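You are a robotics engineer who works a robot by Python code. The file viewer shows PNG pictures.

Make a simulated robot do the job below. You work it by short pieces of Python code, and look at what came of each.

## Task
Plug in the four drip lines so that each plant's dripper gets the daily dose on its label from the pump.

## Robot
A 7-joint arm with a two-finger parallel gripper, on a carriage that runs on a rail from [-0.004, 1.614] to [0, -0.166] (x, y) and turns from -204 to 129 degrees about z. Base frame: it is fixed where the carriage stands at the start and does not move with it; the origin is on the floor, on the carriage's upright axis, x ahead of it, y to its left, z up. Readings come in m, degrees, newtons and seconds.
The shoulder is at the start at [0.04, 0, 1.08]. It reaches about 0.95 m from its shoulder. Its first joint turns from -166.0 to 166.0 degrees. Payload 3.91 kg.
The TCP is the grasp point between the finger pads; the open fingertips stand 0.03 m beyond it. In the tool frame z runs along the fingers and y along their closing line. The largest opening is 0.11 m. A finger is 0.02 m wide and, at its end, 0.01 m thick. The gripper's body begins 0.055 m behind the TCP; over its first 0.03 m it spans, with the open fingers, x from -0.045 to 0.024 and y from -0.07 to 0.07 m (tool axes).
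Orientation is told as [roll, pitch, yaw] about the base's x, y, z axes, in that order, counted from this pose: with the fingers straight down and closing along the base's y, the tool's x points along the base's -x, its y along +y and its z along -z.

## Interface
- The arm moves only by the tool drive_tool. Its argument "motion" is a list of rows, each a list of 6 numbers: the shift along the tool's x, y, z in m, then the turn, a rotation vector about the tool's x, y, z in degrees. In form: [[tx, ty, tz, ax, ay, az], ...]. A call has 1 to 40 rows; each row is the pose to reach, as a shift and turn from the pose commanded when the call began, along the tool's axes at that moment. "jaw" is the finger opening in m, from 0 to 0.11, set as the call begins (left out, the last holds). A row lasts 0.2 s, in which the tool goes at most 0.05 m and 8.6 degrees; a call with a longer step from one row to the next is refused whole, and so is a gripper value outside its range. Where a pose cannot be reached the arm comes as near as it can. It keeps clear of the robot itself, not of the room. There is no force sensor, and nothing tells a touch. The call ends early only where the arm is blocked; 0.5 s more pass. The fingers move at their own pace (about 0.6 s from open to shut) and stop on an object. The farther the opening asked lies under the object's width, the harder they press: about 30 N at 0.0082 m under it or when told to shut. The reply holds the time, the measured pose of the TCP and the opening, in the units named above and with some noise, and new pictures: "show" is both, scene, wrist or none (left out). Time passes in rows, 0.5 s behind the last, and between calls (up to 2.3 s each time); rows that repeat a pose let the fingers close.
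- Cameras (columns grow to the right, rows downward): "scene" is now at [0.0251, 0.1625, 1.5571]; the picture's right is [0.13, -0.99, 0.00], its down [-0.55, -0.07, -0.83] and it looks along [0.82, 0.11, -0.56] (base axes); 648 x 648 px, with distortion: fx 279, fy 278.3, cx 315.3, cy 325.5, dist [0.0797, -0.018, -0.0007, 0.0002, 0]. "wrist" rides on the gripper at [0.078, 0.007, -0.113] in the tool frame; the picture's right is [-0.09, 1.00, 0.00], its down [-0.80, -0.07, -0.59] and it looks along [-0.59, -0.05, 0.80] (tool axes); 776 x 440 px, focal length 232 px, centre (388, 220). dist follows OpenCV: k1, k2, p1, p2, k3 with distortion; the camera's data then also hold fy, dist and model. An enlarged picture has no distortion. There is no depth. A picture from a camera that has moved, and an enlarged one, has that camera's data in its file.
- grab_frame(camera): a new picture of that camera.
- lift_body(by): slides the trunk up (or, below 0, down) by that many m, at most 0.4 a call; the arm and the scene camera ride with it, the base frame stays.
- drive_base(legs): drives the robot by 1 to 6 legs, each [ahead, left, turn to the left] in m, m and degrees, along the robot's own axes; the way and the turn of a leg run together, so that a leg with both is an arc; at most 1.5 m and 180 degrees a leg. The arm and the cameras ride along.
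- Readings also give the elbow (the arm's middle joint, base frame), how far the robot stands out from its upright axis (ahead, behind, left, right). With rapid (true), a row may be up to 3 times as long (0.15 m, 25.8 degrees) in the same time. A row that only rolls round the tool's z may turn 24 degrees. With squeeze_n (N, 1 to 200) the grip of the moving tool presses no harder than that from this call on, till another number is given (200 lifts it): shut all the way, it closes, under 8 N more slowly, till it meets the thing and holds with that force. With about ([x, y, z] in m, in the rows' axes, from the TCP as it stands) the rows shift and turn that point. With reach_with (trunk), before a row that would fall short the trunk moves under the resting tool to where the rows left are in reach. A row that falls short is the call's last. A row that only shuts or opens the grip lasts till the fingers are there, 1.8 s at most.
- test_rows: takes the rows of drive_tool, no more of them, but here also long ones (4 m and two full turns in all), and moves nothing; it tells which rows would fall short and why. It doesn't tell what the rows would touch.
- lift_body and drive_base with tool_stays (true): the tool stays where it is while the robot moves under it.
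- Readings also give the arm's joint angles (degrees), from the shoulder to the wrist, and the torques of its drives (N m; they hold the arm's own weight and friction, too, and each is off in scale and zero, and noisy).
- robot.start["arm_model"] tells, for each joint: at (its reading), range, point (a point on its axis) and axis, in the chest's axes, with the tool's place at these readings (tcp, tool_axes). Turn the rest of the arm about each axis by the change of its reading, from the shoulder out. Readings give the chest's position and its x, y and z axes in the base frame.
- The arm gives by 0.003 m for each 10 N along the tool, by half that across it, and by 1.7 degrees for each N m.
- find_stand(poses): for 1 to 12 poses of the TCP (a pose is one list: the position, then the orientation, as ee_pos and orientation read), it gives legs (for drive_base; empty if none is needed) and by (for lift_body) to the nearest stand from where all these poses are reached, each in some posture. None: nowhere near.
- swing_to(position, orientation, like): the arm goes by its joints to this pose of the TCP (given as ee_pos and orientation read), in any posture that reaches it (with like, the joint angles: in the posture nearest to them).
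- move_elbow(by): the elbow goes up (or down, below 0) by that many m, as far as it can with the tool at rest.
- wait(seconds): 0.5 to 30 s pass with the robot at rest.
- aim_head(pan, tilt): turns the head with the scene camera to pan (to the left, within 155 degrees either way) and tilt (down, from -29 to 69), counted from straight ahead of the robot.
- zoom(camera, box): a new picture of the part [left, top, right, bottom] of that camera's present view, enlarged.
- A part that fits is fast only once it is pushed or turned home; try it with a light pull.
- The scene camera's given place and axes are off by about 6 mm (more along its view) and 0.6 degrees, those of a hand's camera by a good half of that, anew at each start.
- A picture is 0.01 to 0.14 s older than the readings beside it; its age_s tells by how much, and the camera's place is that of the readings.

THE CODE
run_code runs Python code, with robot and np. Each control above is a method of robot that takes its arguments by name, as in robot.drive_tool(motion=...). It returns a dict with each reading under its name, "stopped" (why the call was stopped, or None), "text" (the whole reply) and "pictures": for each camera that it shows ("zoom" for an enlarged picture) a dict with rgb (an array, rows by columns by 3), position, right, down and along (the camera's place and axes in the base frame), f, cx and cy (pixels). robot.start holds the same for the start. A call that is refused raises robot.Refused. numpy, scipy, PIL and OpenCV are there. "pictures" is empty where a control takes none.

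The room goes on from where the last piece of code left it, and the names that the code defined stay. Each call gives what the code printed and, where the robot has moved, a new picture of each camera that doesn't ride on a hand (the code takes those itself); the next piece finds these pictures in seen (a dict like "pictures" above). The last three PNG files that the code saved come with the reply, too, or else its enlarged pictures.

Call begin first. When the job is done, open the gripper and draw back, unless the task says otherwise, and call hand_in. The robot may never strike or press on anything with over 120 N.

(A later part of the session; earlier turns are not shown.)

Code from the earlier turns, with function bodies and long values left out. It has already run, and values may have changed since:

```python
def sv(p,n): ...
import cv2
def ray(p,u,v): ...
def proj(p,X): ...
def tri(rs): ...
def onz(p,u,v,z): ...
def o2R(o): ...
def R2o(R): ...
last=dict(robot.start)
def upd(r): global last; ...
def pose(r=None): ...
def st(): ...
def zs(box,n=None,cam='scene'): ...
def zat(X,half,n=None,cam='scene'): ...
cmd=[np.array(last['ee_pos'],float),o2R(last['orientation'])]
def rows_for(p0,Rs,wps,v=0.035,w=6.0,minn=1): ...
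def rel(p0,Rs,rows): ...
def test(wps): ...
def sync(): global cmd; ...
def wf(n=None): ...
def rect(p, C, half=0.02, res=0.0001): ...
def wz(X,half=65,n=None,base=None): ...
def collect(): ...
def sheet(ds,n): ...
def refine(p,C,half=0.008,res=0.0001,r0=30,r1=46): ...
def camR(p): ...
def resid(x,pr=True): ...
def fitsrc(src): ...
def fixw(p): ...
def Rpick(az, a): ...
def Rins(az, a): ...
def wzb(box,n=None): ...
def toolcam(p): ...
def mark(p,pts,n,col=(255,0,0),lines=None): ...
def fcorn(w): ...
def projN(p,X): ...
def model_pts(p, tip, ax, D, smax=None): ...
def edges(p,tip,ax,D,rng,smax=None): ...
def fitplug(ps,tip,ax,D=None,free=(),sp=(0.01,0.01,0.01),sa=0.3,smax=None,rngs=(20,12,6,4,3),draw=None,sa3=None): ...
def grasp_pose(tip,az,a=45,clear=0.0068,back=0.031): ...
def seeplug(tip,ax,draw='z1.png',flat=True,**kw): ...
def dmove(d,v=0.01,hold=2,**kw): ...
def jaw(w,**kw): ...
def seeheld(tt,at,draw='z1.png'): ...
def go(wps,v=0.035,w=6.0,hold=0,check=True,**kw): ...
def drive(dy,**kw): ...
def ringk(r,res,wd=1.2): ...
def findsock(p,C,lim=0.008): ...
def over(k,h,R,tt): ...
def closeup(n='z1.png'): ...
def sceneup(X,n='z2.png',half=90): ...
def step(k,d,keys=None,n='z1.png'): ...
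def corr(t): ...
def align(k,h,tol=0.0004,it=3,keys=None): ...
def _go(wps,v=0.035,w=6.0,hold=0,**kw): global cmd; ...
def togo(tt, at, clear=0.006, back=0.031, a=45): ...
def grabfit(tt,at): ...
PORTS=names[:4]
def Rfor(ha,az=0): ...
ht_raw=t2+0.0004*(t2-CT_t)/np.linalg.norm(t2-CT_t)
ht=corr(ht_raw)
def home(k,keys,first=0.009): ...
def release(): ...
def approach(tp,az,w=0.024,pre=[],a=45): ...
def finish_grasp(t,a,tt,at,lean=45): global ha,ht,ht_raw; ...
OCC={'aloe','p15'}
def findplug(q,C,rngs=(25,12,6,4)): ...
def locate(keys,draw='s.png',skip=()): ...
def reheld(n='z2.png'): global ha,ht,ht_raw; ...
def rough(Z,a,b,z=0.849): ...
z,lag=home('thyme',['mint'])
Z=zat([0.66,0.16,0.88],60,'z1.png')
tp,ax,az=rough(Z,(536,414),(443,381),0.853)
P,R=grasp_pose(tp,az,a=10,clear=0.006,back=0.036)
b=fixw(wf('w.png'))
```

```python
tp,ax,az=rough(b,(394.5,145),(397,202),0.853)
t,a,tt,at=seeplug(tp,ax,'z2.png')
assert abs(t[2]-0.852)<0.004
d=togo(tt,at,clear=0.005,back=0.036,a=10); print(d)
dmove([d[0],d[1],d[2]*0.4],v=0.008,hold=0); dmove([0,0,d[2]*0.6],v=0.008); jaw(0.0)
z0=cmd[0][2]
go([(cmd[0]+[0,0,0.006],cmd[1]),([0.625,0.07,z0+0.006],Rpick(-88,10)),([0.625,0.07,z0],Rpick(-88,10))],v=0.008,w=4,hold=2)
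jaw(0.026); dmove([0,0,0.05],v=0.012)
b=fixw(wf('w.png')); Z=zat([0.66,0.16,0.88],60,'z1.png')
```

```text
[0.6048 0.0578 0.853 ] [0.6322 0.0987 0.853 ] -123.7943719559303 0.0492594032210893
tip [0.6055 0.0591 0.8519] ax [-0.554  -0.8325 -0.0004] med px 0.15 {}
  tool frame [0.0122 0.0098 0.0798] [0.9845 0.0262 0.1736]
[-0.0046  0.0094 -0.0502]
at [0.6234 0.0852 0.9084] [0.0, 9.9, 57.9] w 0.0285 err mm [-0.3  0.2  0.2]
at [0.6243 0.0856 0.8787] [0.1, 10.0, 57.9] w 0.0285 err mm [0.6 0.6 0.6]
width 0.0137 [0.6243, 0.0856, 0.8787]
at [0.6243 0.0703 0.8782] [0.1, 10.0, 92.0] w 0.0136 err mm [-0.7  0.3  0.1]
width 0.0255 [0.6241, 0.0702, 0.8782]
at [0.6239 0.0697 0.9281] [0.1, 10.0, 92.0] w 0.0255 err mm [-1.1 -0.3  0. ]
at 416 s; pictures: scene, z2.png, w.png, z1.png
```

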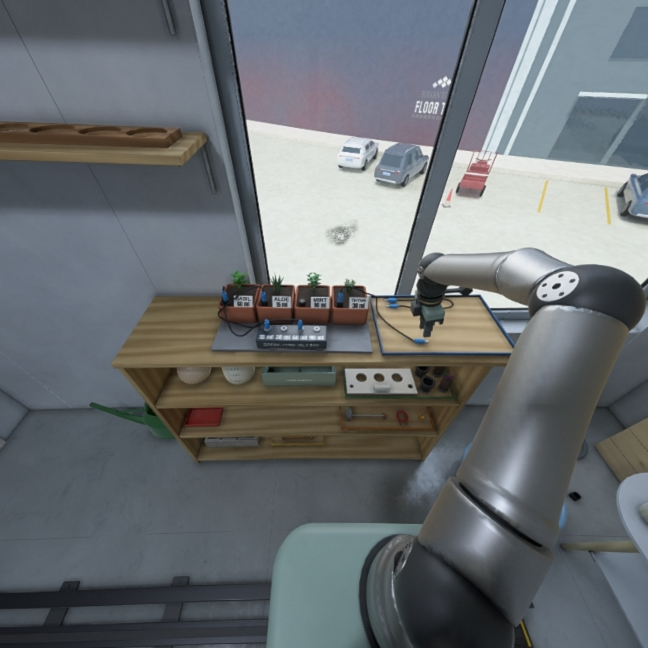

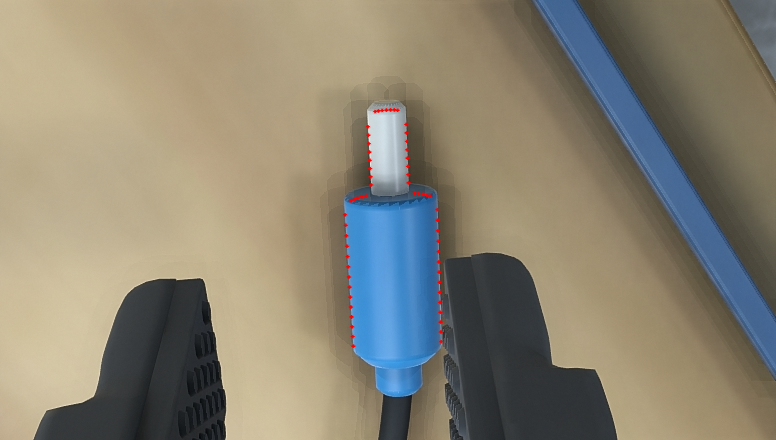

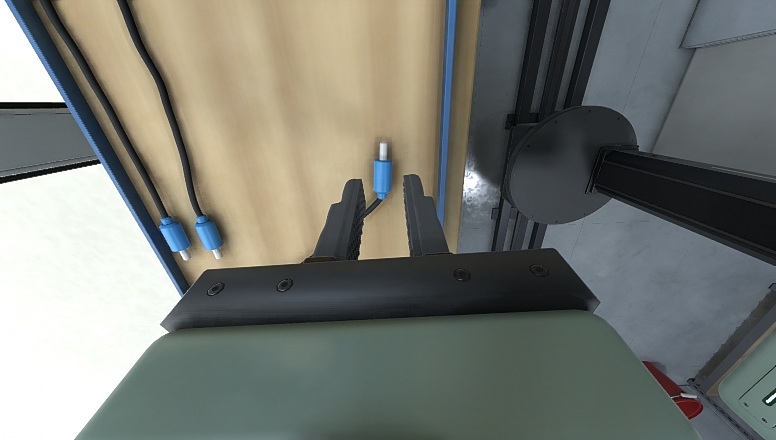

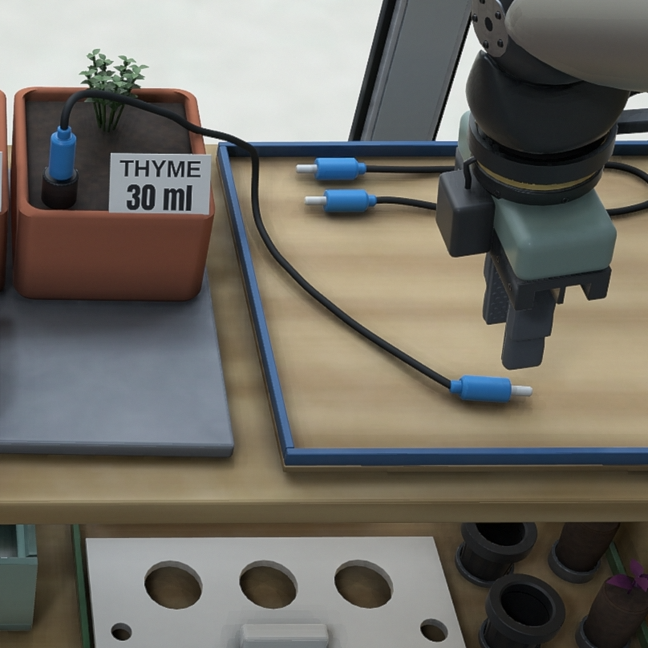

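```python
tp,ax,az=rough(b,(384,143),(382,198),0.853)
t,a,tt,at=seeplug(tp,ax,'z1.png'); assert abs(t[2]-0.852)<0.004
t,a,tt,at=approach(t,np.degrees(np.arctan2(a[1],a[0])),w=0.026); st(); assert abs(t[2]-0.852)<0.004
finish_grasp(t,a,tt,at)
go([(cmd[0]+[0,0,0.03],cmd[1]),([0.58,0.10,1.03],cmd[1]),([0.54,0.20,1.17],Rpick(-50,0))],v=0.015,w=4,hold=2)
Z=zat([0.66,0.25,1.0],70,'z3.png')
```

```text
[0.6239 0.0404 0.853 ] [0.6284 0.087  0.853 ] -95.56803187051587 0.046867659198915564
tip [0.6241 0.0398 0.8521] ax [-0.0904 -0.9959 -0.0001] med px 0.08 {}
  tool frame [0.0167 0.0013 0.0798] [0.977  0.1253 0.1724]
at [0.6256 0.0859 0.8955] [-0.1, 45.1, 84.7] w 0.0255 err mm [-2.6  0.6  1.3]
tip [0.6233 0.039  0.8523] ax [-0.0905 -0.9959  0.0003] med px 0.15 {}
  tool frame [ 0.0033 -0.0014  0.0631] [ 0.7062 -0.0004  0.708 ]
{'time_s': 418.6, 'ee_pos': [0.6256, 0.0859, 0.8955], 'orientation': [-0.1, 45.1, 84.7], 'width': 0.0255, 'joint angles': [17.6, 55.9, 23.9, 83.5, -71.4, 72.5, -45.0], 'joint torques': [1.28, -22.52, 1.33, -6.19, -0.68, 0.58, 0.04], 'elbow': [0.3619, 0.1703, 1.2615], 'robot x, y, heading': [-0.0038, 0.2542, 0.2], 'chest position': [-0.0004, 0.2554, 1.0779]}
down [ 0.0012 -0.0015 -0.0202]
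at [0.6286 0.0837 0.8745] [-0.1, 45.1, 84.7] w 0.0255 err mm [-0.8 -0.1  0.5]
tip [0.6238 0.0387 0.8516] ax [-0.0908 -0.9959 -0.0004] med px 0.16 {}
  tool frame [0.0163 0.0006 0.048 ] [0.706  0.0008 0.7082]
left [-0.0006  0.0002 -0.0003] [1.23, -23.27, 1.73, -5.84, -0.54, 0.46, 0.03]
width 0.0133 [0.6286, 0.0837, 0.8745]
tip [0.0147 0.0002 0.0523] ax [0.7397 0.0219 0.6726] med px 0.14 {}
  lean 42.28 side 1.26
raw tip [0.0163 0.0005 0.0481] held fit [0.0147 0.0002 0.0523]
at [0.5393 0.2016 1.1705] [-0.1, -0.3, 130.3] w 0.0133 err mm [-0.7  1.6  0.5]
at 427 s; pictures: scene, z2.png, z1.png, z3.png
```

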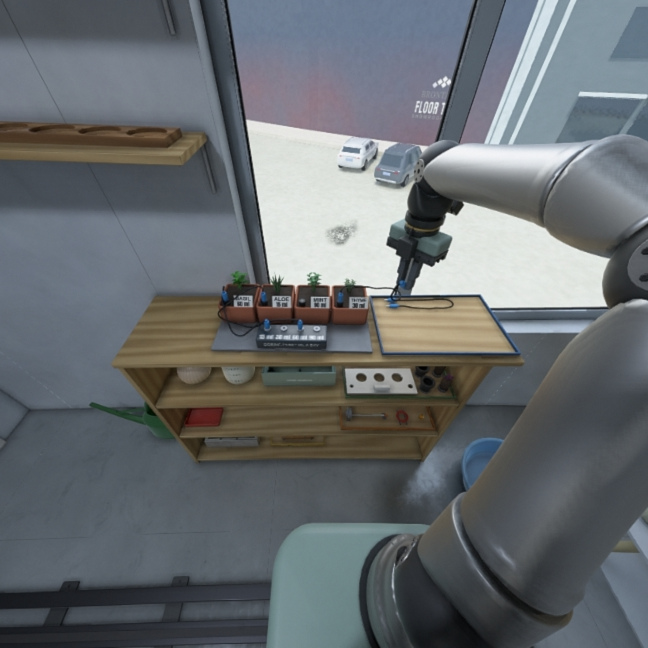

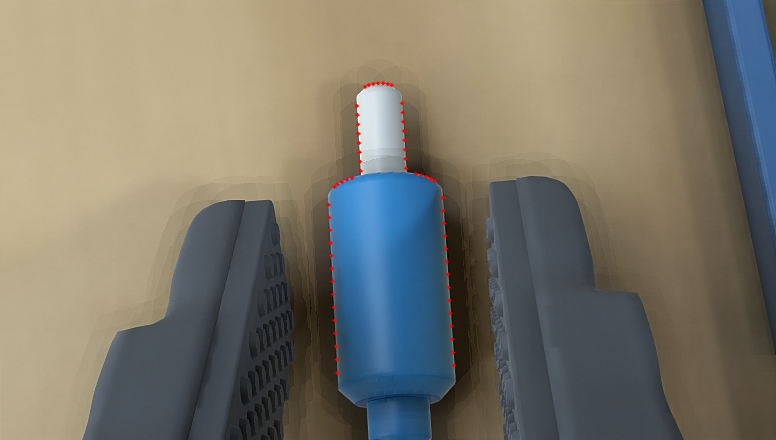

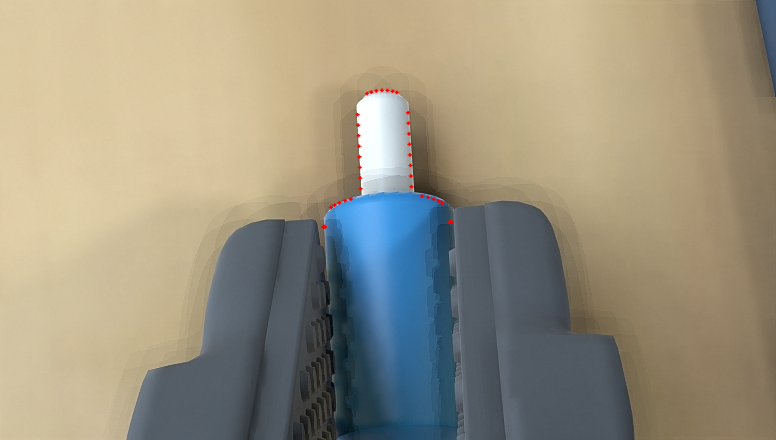

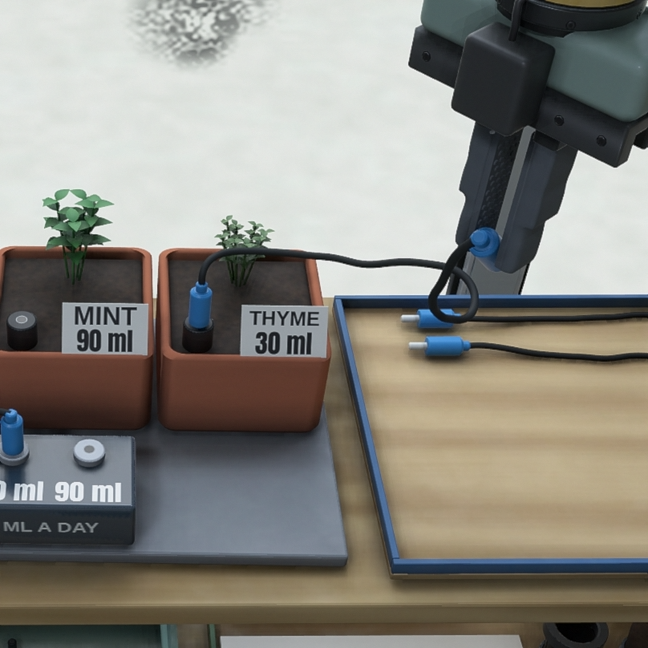

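```python
ha=np.array([0.712,0.006,0.702]); RJ=Rfor(ha)
go([([0.53,0.24,1.17],Rpick(-120,-10)),([0.53,0.30,1.15],RJ)],v=0.015,w=4,hold=3)
drive(0.3,tool_stays=True)
Z=zat([0.66,0.33,1.0],65,'z1.png'); p=wf('w.png')
```

```text
at [0.5299 0.3008 1.1517] [-0.2, -45.4, 0.4] w 0.0133 err mm [-0.1  0.8  1.7]
[-0.0014, 0.5596, -0.3] [0.529, 0.3015, 1.1511]
at 442 s; pictures: scene, z1.png, w.png
```

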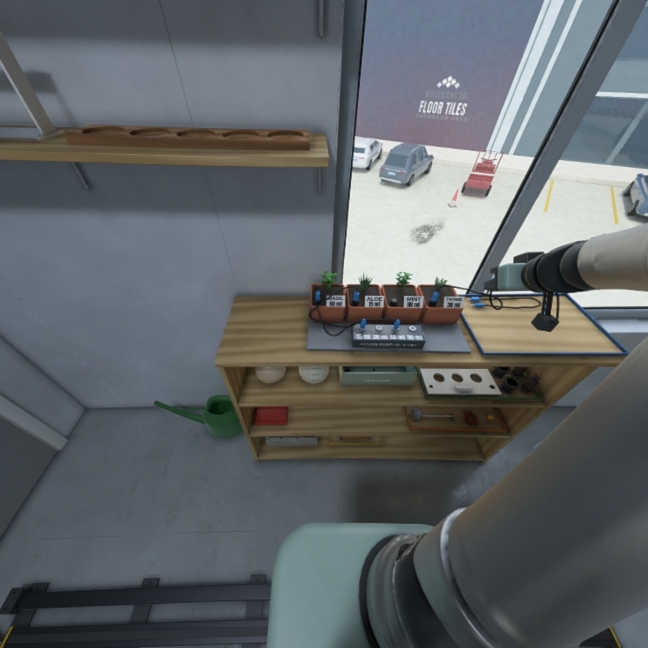

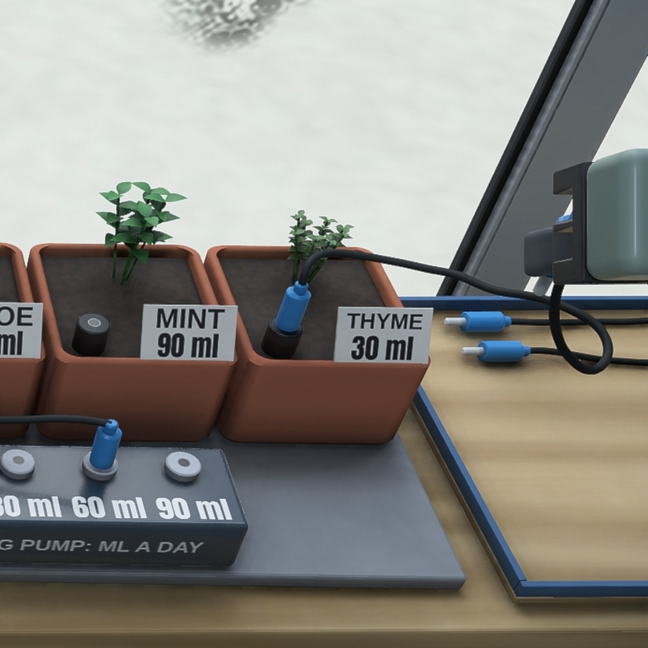

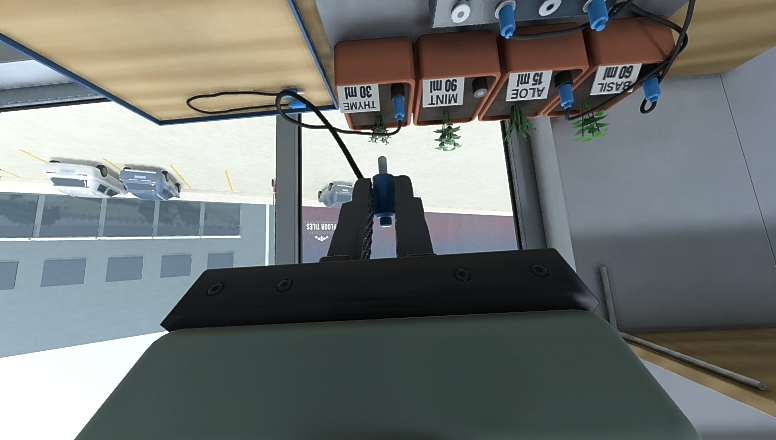

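```python
go([([0.58,0.46,1.12],RJ),([0.64,0.505,1.04],RJ)],v=0.012,hold=2)
drive(0.25,tool_stays=True)
p=wf('w.png'); Z=zat([0.68,0.42,0.96],60,'z1.png')
go([(over('p30',0.05,RJ,ht)+[0.004,0,0],RJ),(over('p30',0.014,RJ,ht),RJ)],v=0.01,hold=3)
p=wf('w2.png')
```

```text
at [0.6413 0.5045 1.0402] [-0.2, -45.4, 0.4] w 0.0133 err mm [ 1.3 -0.5  0.2]
[-0.0021, 0.8046, -0.3] [0.6409, 0.5014, 1.0395]
at [0.6231 0.5004 0.9566] [-0.2, -45.5, 0.3] w 0.0133 err mm [ 0.3 -2.5  0.9]
at 455 s; pictures: scene, w.png, z1.png, w2.png
```

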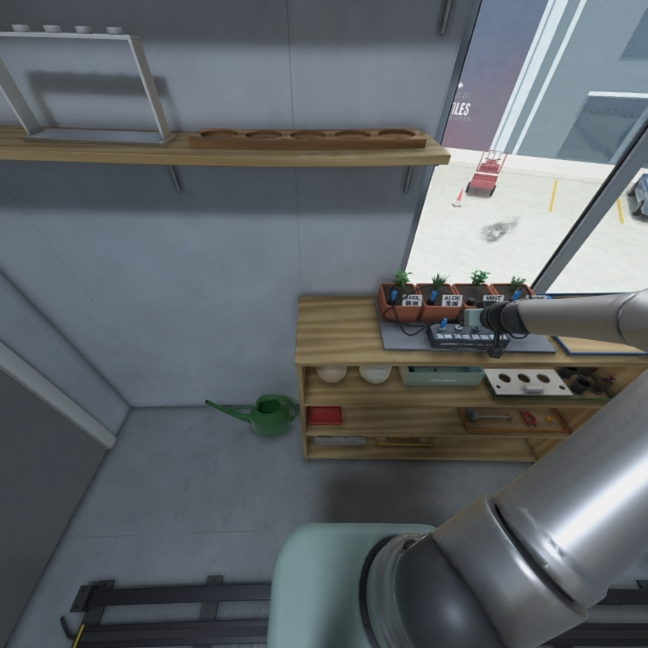

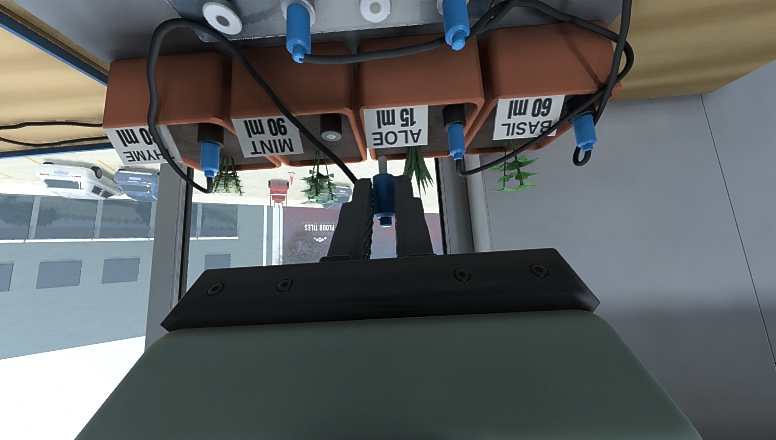

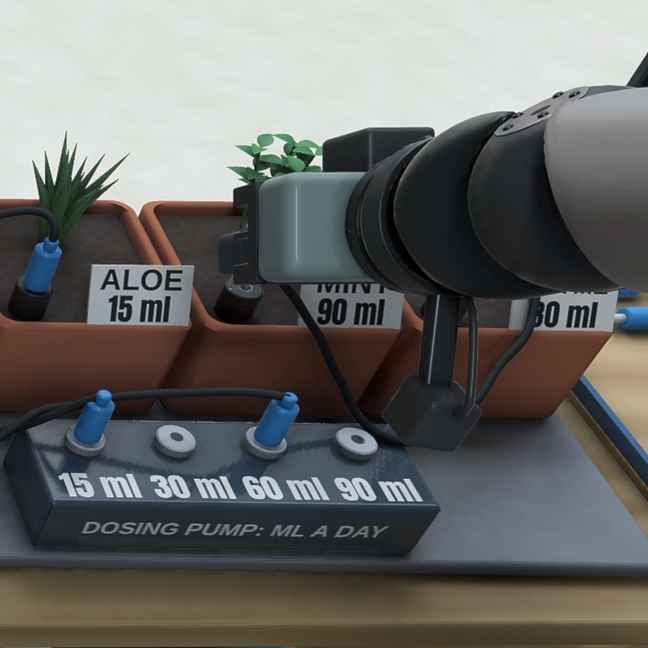

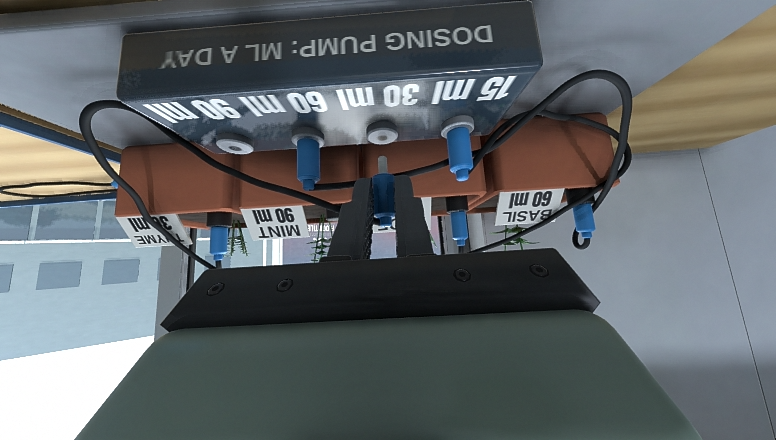

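```python
keep=(ht_raw.copy(),ha.copy()); reheld(); print(keep[0],ht_raw)
e=align('p30',0.004,keys=PORTS,tol=0.0004)
step('p30',[-e[0]*0.7,-e[1]*0.7,-0.008-e[2]],keys=['p90','p60','p15']);
```

```text
tip [0.0159 0.0006 0.0495] ax [0.7204 0.0207 0.6933] med px 0.16 {}
  lean 43.9 side 1.19
[0.0163 0.0005 0.0481] [0.0164 0.0007 0.0481]
locate: res {'p90': 0.0, 'p60': 0.4, 'p30': 0.2, 'p15': 0.2} TCP [0.6216 0.5017 0.9563] vs read mm [-1.5  1.3 -0.3] rot [ 0.01  0.   -0.  ]
   e mm [-1.2  -0.74 10.48] pin [-0.0041  0.0166 -0.9999]
at [0.6225 0.5015 0.9456] [-0.2, -45.5, 0.3] w 0.0133 err mm [-1.5 -2.1  0.3]
locate: res {'p90': 0.2, 'p60': 0.3, 'p30': 0.4, 'p15': 0.5} TCP [0.6226 0.5021 0.9455] vs read mm [ 0.1  0.6 -0.1] rot [-0.04  0.   -0.01]
   e mm [-0.16 -0.36 -0.31] pin [-0.004   0.0167 -0.9999]
at [0.6232 0.503  0.9392] [-0.4, -45.4, 0.2] w 0.0133 err mm [-1.  -0.8  1.6]
locate: res {'p90': 0.2, 'p60': 0.7, 'p15': 0.7} TCP [0.6222 0.5026 0.9385] vs read mm [-1.  -0.4 -0.7] rot [0.03 0.   0.01]
tip-socket mm [-0.7  0.  -3.3] tq [0.76, -17.92, 4.71, -5.79, 0.0, -0.6, 0.0]
at 458 s; pictures: scene, z2.png, s.png, z1.png
```

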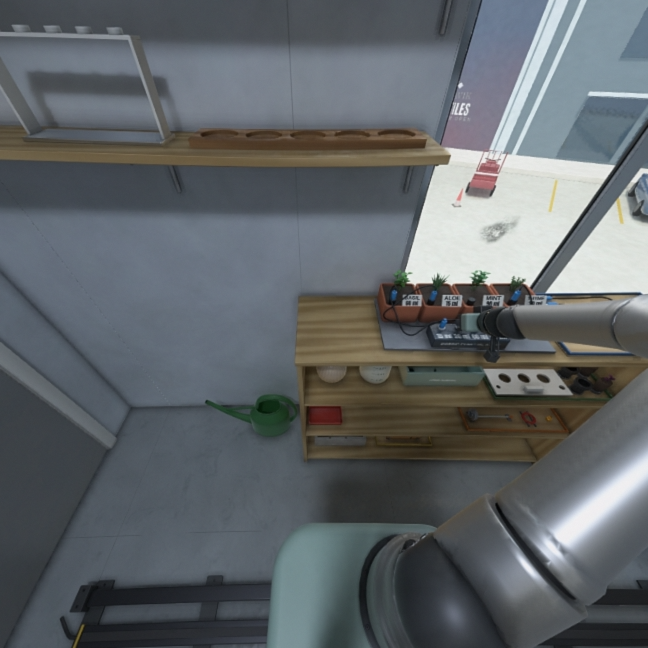

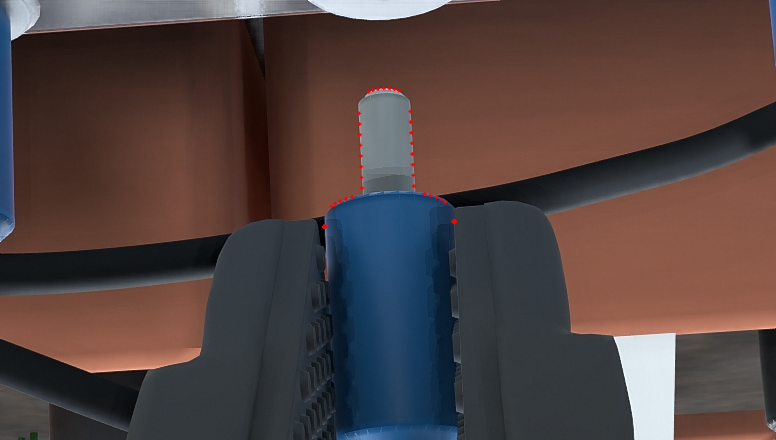

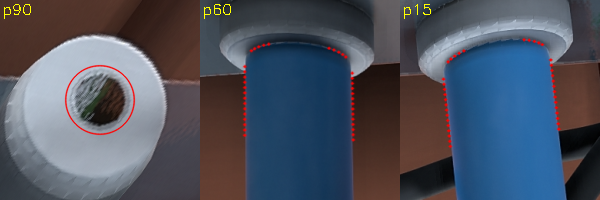

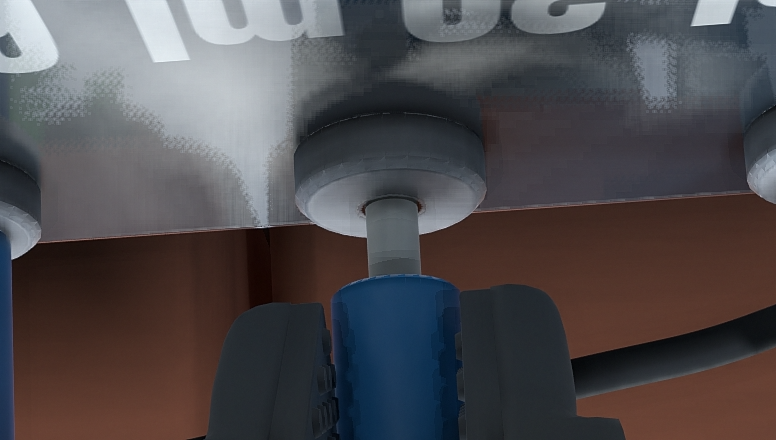

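```python
K=['p90','p60','p15']
z,lag=home('p30',K)
step('p30',[0,0,lag+0.002],keys=K,n='z2.png');
```

```text
at [0.6214 0.5031 0.933 ] [-0.5, -45.7, 0.4] w 0.0133 err mm [-2.8 -0.7  4.4]
locate: res {'p90': 0.1, 'p60': 0.5, 'p15': 0.2} TCP [0.6218 0.5026 0.9328] vs read mm [ 0.4 -0.5 -0.2] rot [0.01 0.   0.  ]
tip-socket mm [-0.8  0.1 -8.9] tq [1.21, -15.61, 2.94, -4.46, -0.04, -0.44, -0.02]
at [0.6234 0.5028 0.9295] [-0.3, -45.5, 0.4] w 0.0133 err mm [-0.8 -1.   3.9]
locate: res {'p90': 0.1, 'p60': 0.4, 'p15': 0.1} TCP [0.6219 0.5026 0.9294] vs read mm [-1.5 -0.2 -0.1] rot [0.   0.   0.01]
tip-socket mm [ -0.8   0.1 -12.4] tq [0.01, -16.11, 3.07, -5.18, 0.03, -0.54, 0.0]
   lag 3.9
at [0.6228 0.502  0.928 ] [-0.4, -45.9, 0.4] w 0.0133 err mm [-1.4 -1.8  5.4]
locate: res {'p90': 0.1, 'p60': 0.4, 'p15': 0.1} TCP [0.6218 0.5026 0.9279] vs read mm [-1.   0.6 -0.1] rot [0.   0.   0.01]
tip-socket mm [ -0.7   0.1 -13.8] tq [0.17, -14.02, 2.14, -3.7, 0.02, -0.34, 0.0]
   lag 5.3
at [0.6226 0.5021 0.9278] [-0.6, -46.1, 0.4] w 0.0133 err mm [-1.6 -1.7  8.2]
locate: res {'p90': 0.2, 'p60': 0.6, 'p15': 0.2} TCP [0.6218 0.5027 0.9278] vs read mm [-0.8  0.6 -0. ] rot [0.   0.01 0.02]
tip-socket mm [ -0.6   0.1 -13.8] tq [0.56, -11.11, 0.78, -1.54, 0.0, 0.19, -0.01]
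   lag 8.2
at [0.6233 0.502  0.9283] [-0.3, -45.1, 0.2] w 0.0133 err mm [-0.9 -1.8 -1.5]
locate: res {'p90': 0.2, 'p60': 0.7, 'p15': 0.2} TCP [0.6224 0.5026 0.9281] vs read mm [-0.9  0.6 -0.2] rot [0.01 0.   0.02]
tip-socket mm [ -0.7   0.1 -13.8] tq [-0.39, -22.77, 6.98, -8.39, 0.12, -1.0, 0.03]
at 464 s; pictures: scene, z1.png, s.png, z2.png
```

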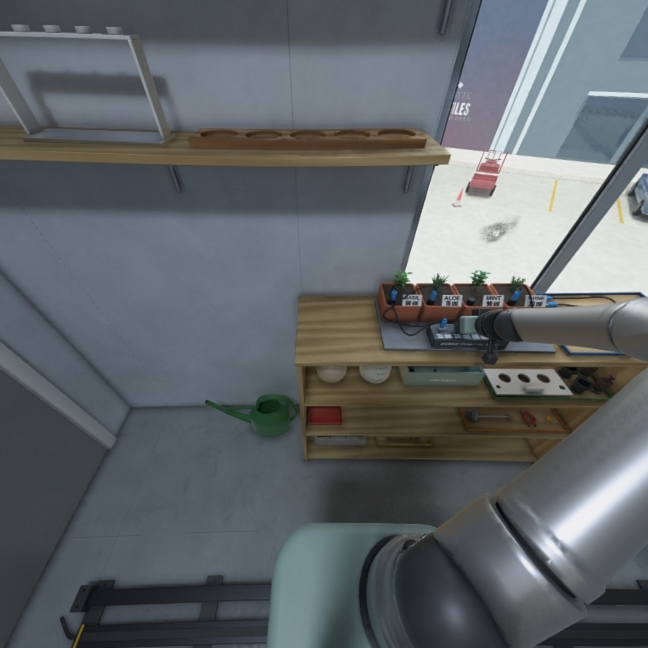

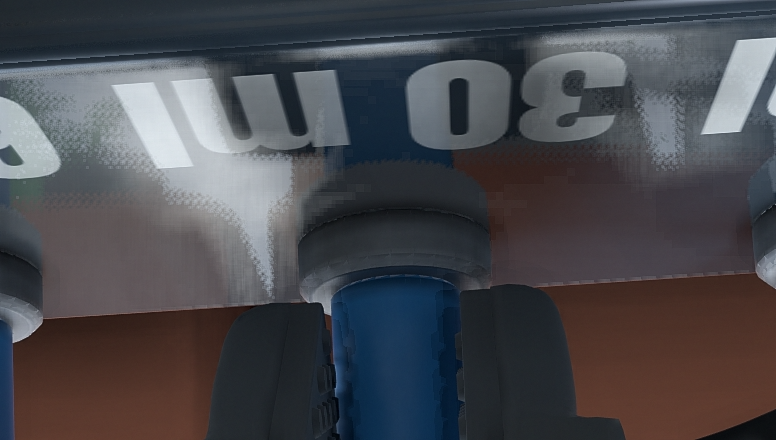

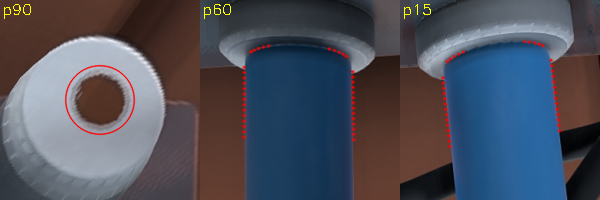

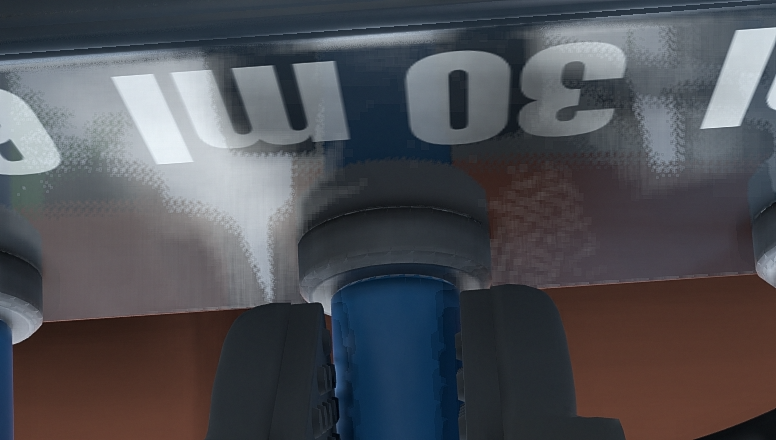

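```python
OCC.add('p30'); release(); p=wf('w.png')
go([([0.50,0.47,1.10],Rins(0,60))],hold=1)
drive(-0.5)
Z=zat([0.68,0.45,0.92],75,'z1.png'); Z2=zat([0.72,0.03,0.86],65,'z2.png')
```

```text
at [0.6231 0.502  0.9282] [-0.4, -45.3, 0.4] w 0.0133 err mm [-1.1 -1.8  1.4]
width 0.0224 [0.6226, 0.5034, 0.9264]
at [0.5324 0.5032 0.9796] [-0.4, -45.3, 0.4] w 0.0224 err mm [ 0.8 -1.2  0.7]
at [0.4997 0.4697 1.1017] [-0.3, -30.1, -0.2] w 0.0224 err mm [-0.3 -0.3  1.7]
[0.0001, 0.3013, -0.1] [0.4992, -0.0319, 1.1017]
at 473 s; pictures: scene, w.png, z1.png, z2.png
```

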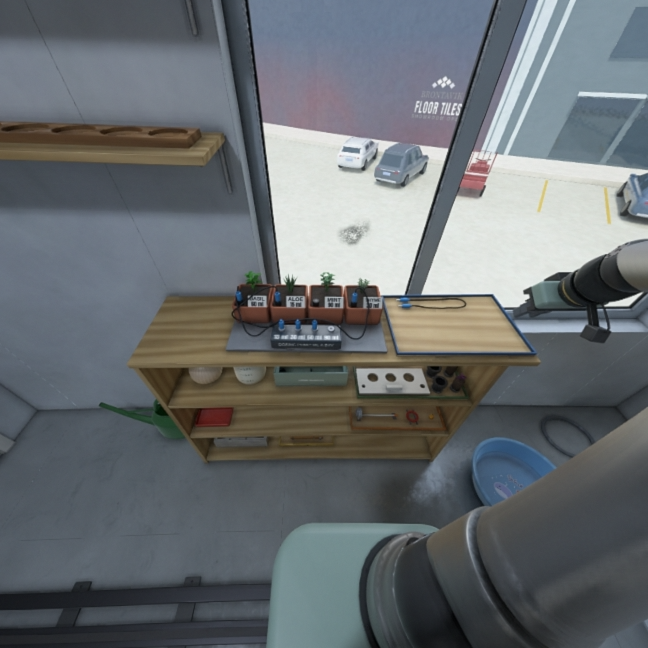

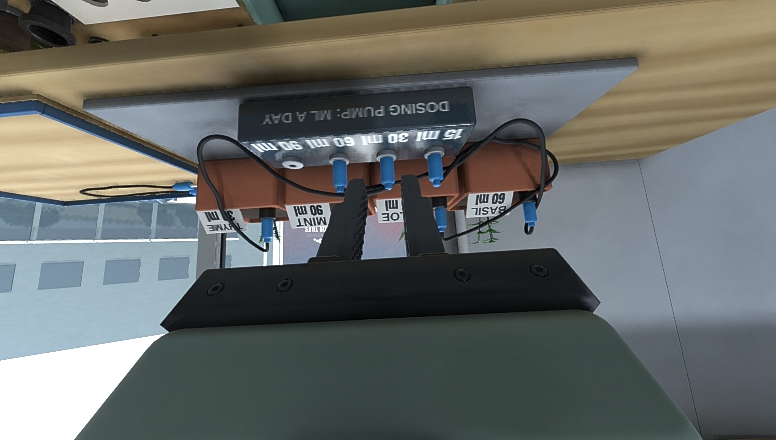

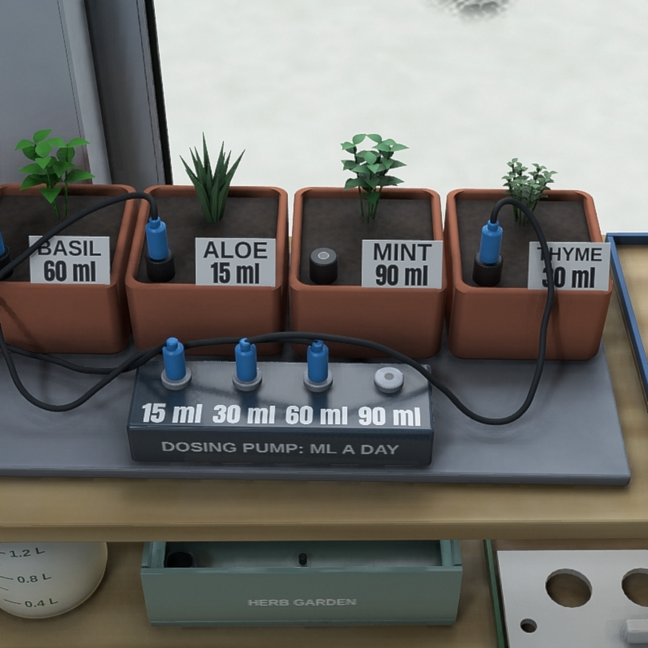

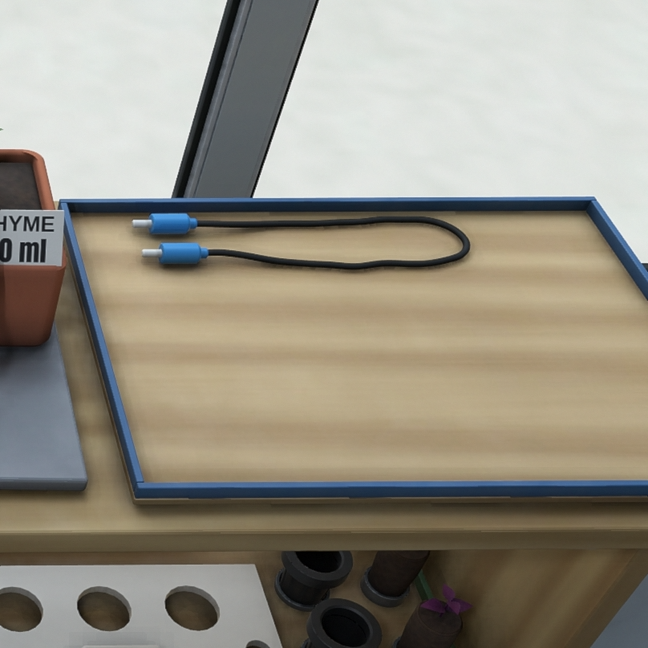

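```python
go([([0.52,0.27,1.10],Rins(0,75))],hold=1)
drive(-0.32)
go([([0.62,0.05,1.05],Rpick(60,15)),([0.72,0.09,0.96],Rpick(68,45))],jaw=0.026,hold=1); st()
ctr=np.array([0.8003,0.146-0.029,0.852])
for az_ in (76,73,70,67,64):
    h=np.array([np.cos(np.radians(az_)),np.sin(np.radians(az_)),0]); P,R=grasp_pose(ctr+h*0.029,az_,clear=0.0055)
    print(az_,P); test([(P+[0,0,0.05],R),(P,R)])
```

```text
at [0.52   0.2709 1.0995] [0.0, -15.1, -0.1] w 0.0224 err mm [ 0.   0.9 -0.5]
[0.0026, -0.013, -0.1] [0.5225, -0.0467, 1.1004]
at [0.7192 0.0906 0.9609] [0.0, 45.0, -111.9] w 0.0264 err mm [-0.8  0.6  0.9]
{'time_s': 484.2, 'ee_pos': [0.7192, 0.0906, 0.9609], 'orientation': [0.0, 45.0, -111.9], 'width': 0.0264, 'joint angles': [21.9, 54.5, 32.8, 77.4, 25.8, 40.8, 89.1], 'joint torques': [1.26, -22.83, 4.08, -7.25, 0.61, -0.07, 0.07], 'elbow': [0.351, -0.1184, 1.2725], 'robot x, y, heading': [0.0014, -0.0162, -0.1], 'chest position': [0.0005, -0.0151, 1.0798]}
76 [0.7964 0.1013 0.8748]
every row is in reach
73 [0.7956 0.1016 0.8748]
every row is in reach
70 [0.7948 0.1018 0.8748]
every row is in reach
67 [0.794  0.1021 0.8748]
every row is in reach
64 [0.7932 0.1025 0.8748]
every row is in reach
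at 484 s; pictures: scene
```

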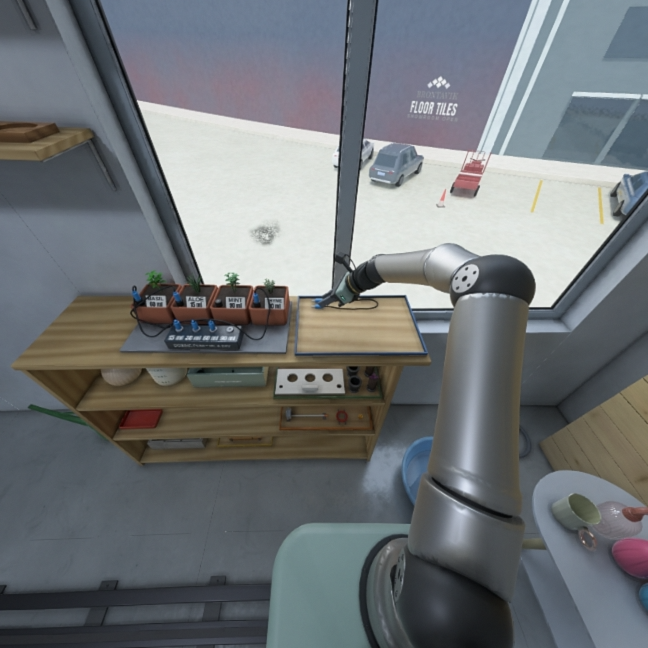

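```python
h=np.array([np.cos(np.radians(74)),np.sin(np.radians(74)),0]); P,R=grasp_pose(ctr+h*0.029,74,clear=0.0055)
go([(P+[-0.02,0,0.06],R),(P+[0,0,0.02],R)],v=0.015,hold=3); st()
t,a,tt,at=seeplug([0.8003,0.146,0.852],[0,1,0],'z1.png'); p=wf('w.png')
```

```text
at [0.7934 0.1004 0.8935] [0.2, 45.1, -106.0] w 0.0264 err mm [-2.5 -1.1 -1.3]
{'time_s': 486.5, 'ee_pos': [0.7934, 0.1004, 0.8935], 'orientation': [0.2, 45.1, -106.0], 'width': 0.0264, 'joint angles': [11.6, 74.1, 28.0, 43.9, 20.9, 56.4, 89.8], 'joint torques': [1.59, -26.72, 3.18, -7.03, 0.79, -0.26, 0.02], 'elbow': [0.41, -0.0741, 1.1494], 'robot x, y, heading': [0.0014, -0.0162, -0.1], 'chest position': [0.0004, -0.0151, 1.0798]}
tip [0.7983 0.1454 0.8521] ax [ 0.0004  1.     -0.0012] med px 0.08 {}
  tool frame [ 0.0024 -0.0077  0.0612] [ 0.6778 -0.2776  0.6808]
at 487 s; pictures: scene, z1.png, w.png
```

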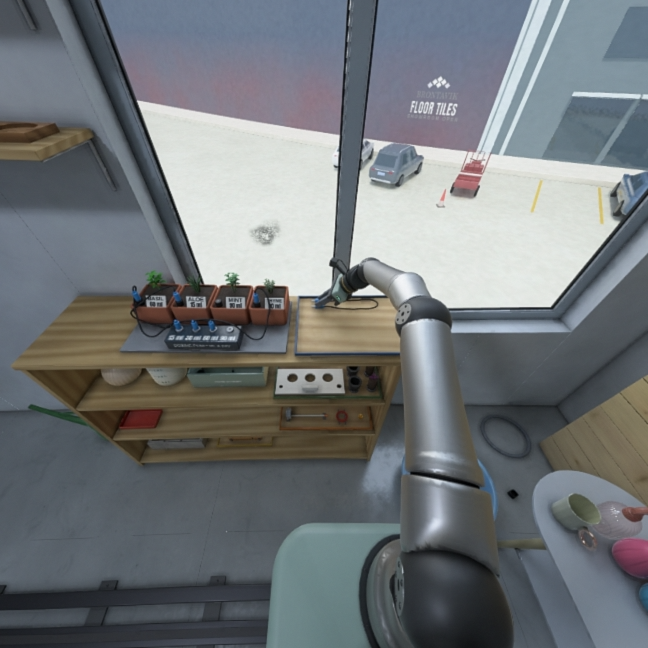

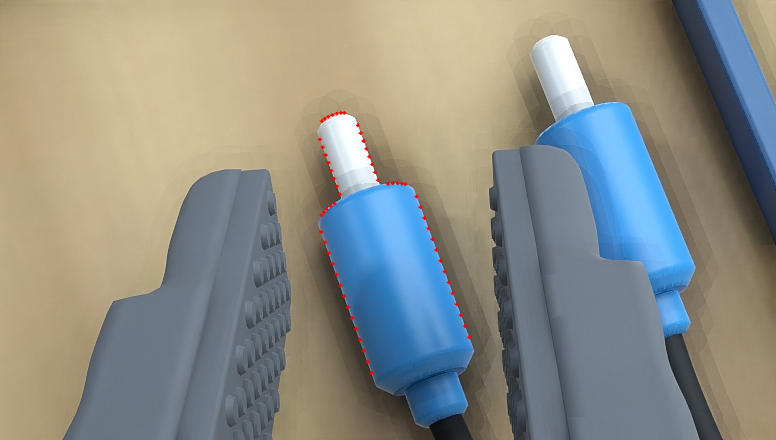

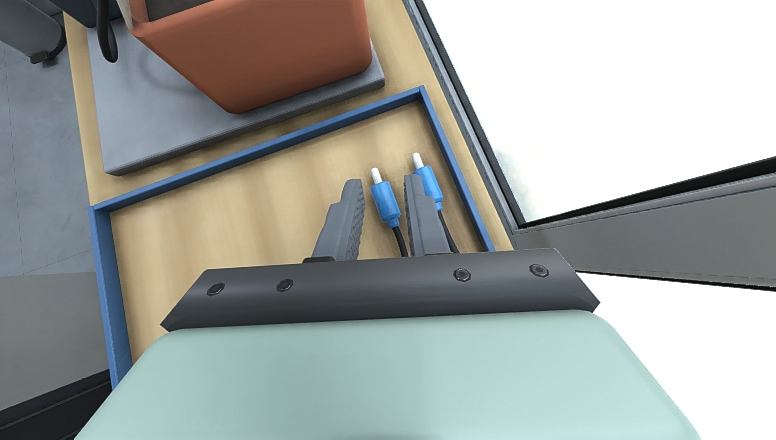

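```python
d=togo(tt,at,clear=0.006,back=0.0325); print(d)
dmove(d,v=0.005,hold=3); print(last['joint torques'])
t,a,tt,at=seeplug(t,a,'z2.png')
jaw(0.0,squeeze_n=8); upd(robot.wait(seconds=0.6)); print(last['width'])
z0=cmd[0][2]
go([(cmd[0]+[-0.003,0,0.005],cmd[1]),([0.70,0.09,z0+0.005],Rpick(78,45)),([0.70,0.09,z0],Rpick(78,45))],v=0.008,hold=3)
jaw(0.025,squeeze_n=200)
b=fixw(wf('w.png')); Z2=zat([0.72,0.03,0.86],65,'z1.png')
```

```text
[ 0.0006 -0.0007 -0.0192]
at [0.7944 0.0993 0.8748] [0.2, 45.1, -106.0] w 0.0264 err mm [-2.  -1.5 -0.8]
[0.96, -26.97, 3.07, -7.06, 0.75, -0.13, -0.01]
tip [0.7989 0.1455 0.8525] ax [-0.0009  1.     -0.0021] med px 0.24 {}
  tool frame [ 0.016  -0.0087  0.0482] [ 0.6773 -0.279   0.6808]
width 0.014 [0.7944, 0.0993, 0.875]
0.014
at [0.6986 0.0899 0.8747] [0.0, 45.2, -101.9] w 0.014 err mm [-1.4 -0.1 -0.9]
width 0.0248 [0.6983, 0.088, 0.8741]
at 494 s; pictures: scene, z2.png, w.png, z1.png
```

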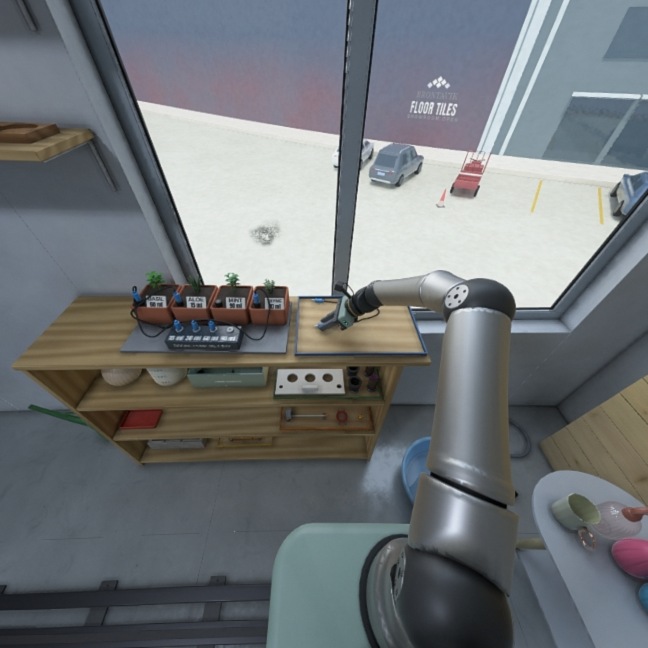

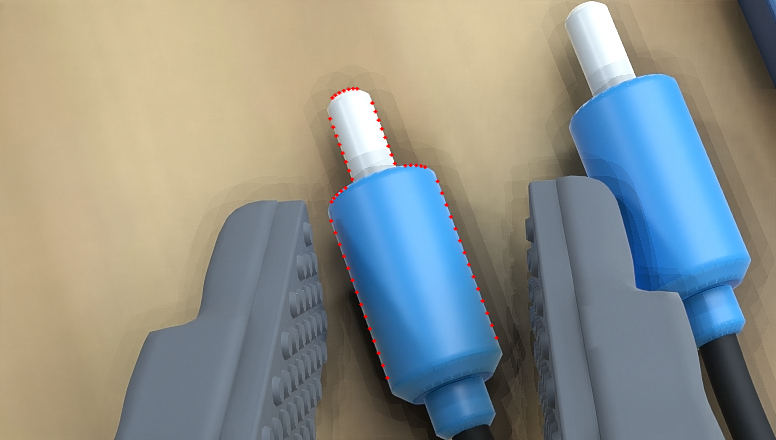

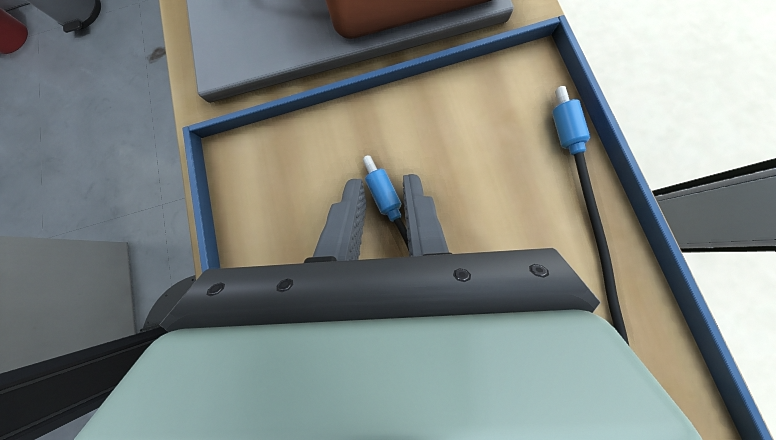

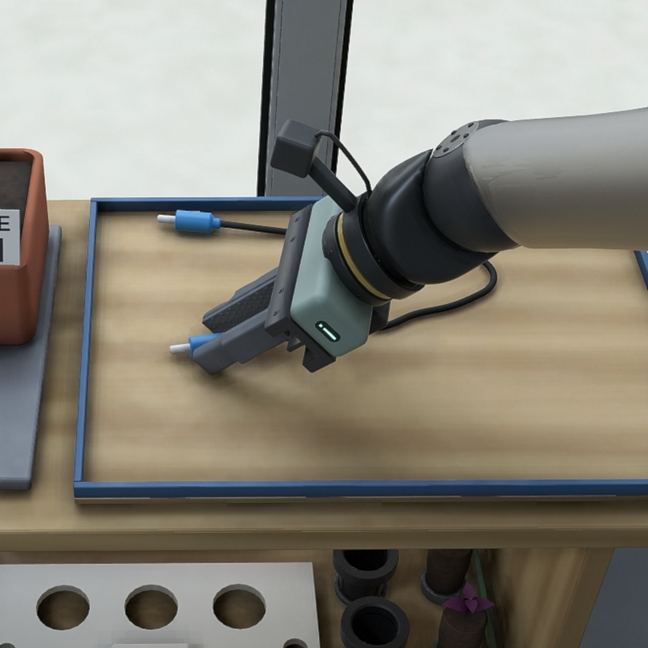

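```python
jaw(0.034); dmove([0,0,0.03],v=0.008)
b=fixw(wf('w.png'))
def autoplug(b,near,z):
    im=b['rgb'].astype(int); m=((im[...,2]-im[...,0]>55)&(im[...,2]>im[...,1]+15)).astype('u1')
    n,lab,stt,cen=cv2.connectedComponentsWithStats(m); u=proj(b,near)
    i=1+np.argmin([np.linalg.norm(c-u)+(1000 if s[4]<60 or s[4]>2500 else 0) for c,s in zip(cen[1:],stt[1:])])
    vv,uu=np.nonzero(lab==i); X=np.array([onz(b,x_+.5,y_+.5,z) for x_,y_ in zip(uu,vv)]); c=X.mean(0)
    ax=np.linalg.svd(X-c,full_matrices=False)[2][0]
    if ax@cmd[1][:,0]<0: ax=-ax
    print('auto',c,ax,len(X)); return c+ax*0.0295,ax
tp,ax=autoplug(b,[0.703,0.105,0.852],0.8525)
t,a,tt,at=seeplug(tp,ax,'z1.png')
```

```text
width 0.0343 [0.6983, 0.0881, 0.8741]
at [0.7006 0.0892 0.904 ] [0.1, 45.2, -101.9] w 0.0343 err mm [ 0.6 -0.8 -1.6]
auto [0.7034 0.1074 0.8525] [-0.1866  0.9824  0.    ] 717
tip [0.6983 0.1358 0.8519] ax [-0.1706  0.9853 -0.0013] med px 0.11 {}
  tool frame [-0.0047 -0.0111  0.0696] [ 0.6539 -0.3713  0.6593]
at 496 s; pictures: scene, w.png, z1.png
```

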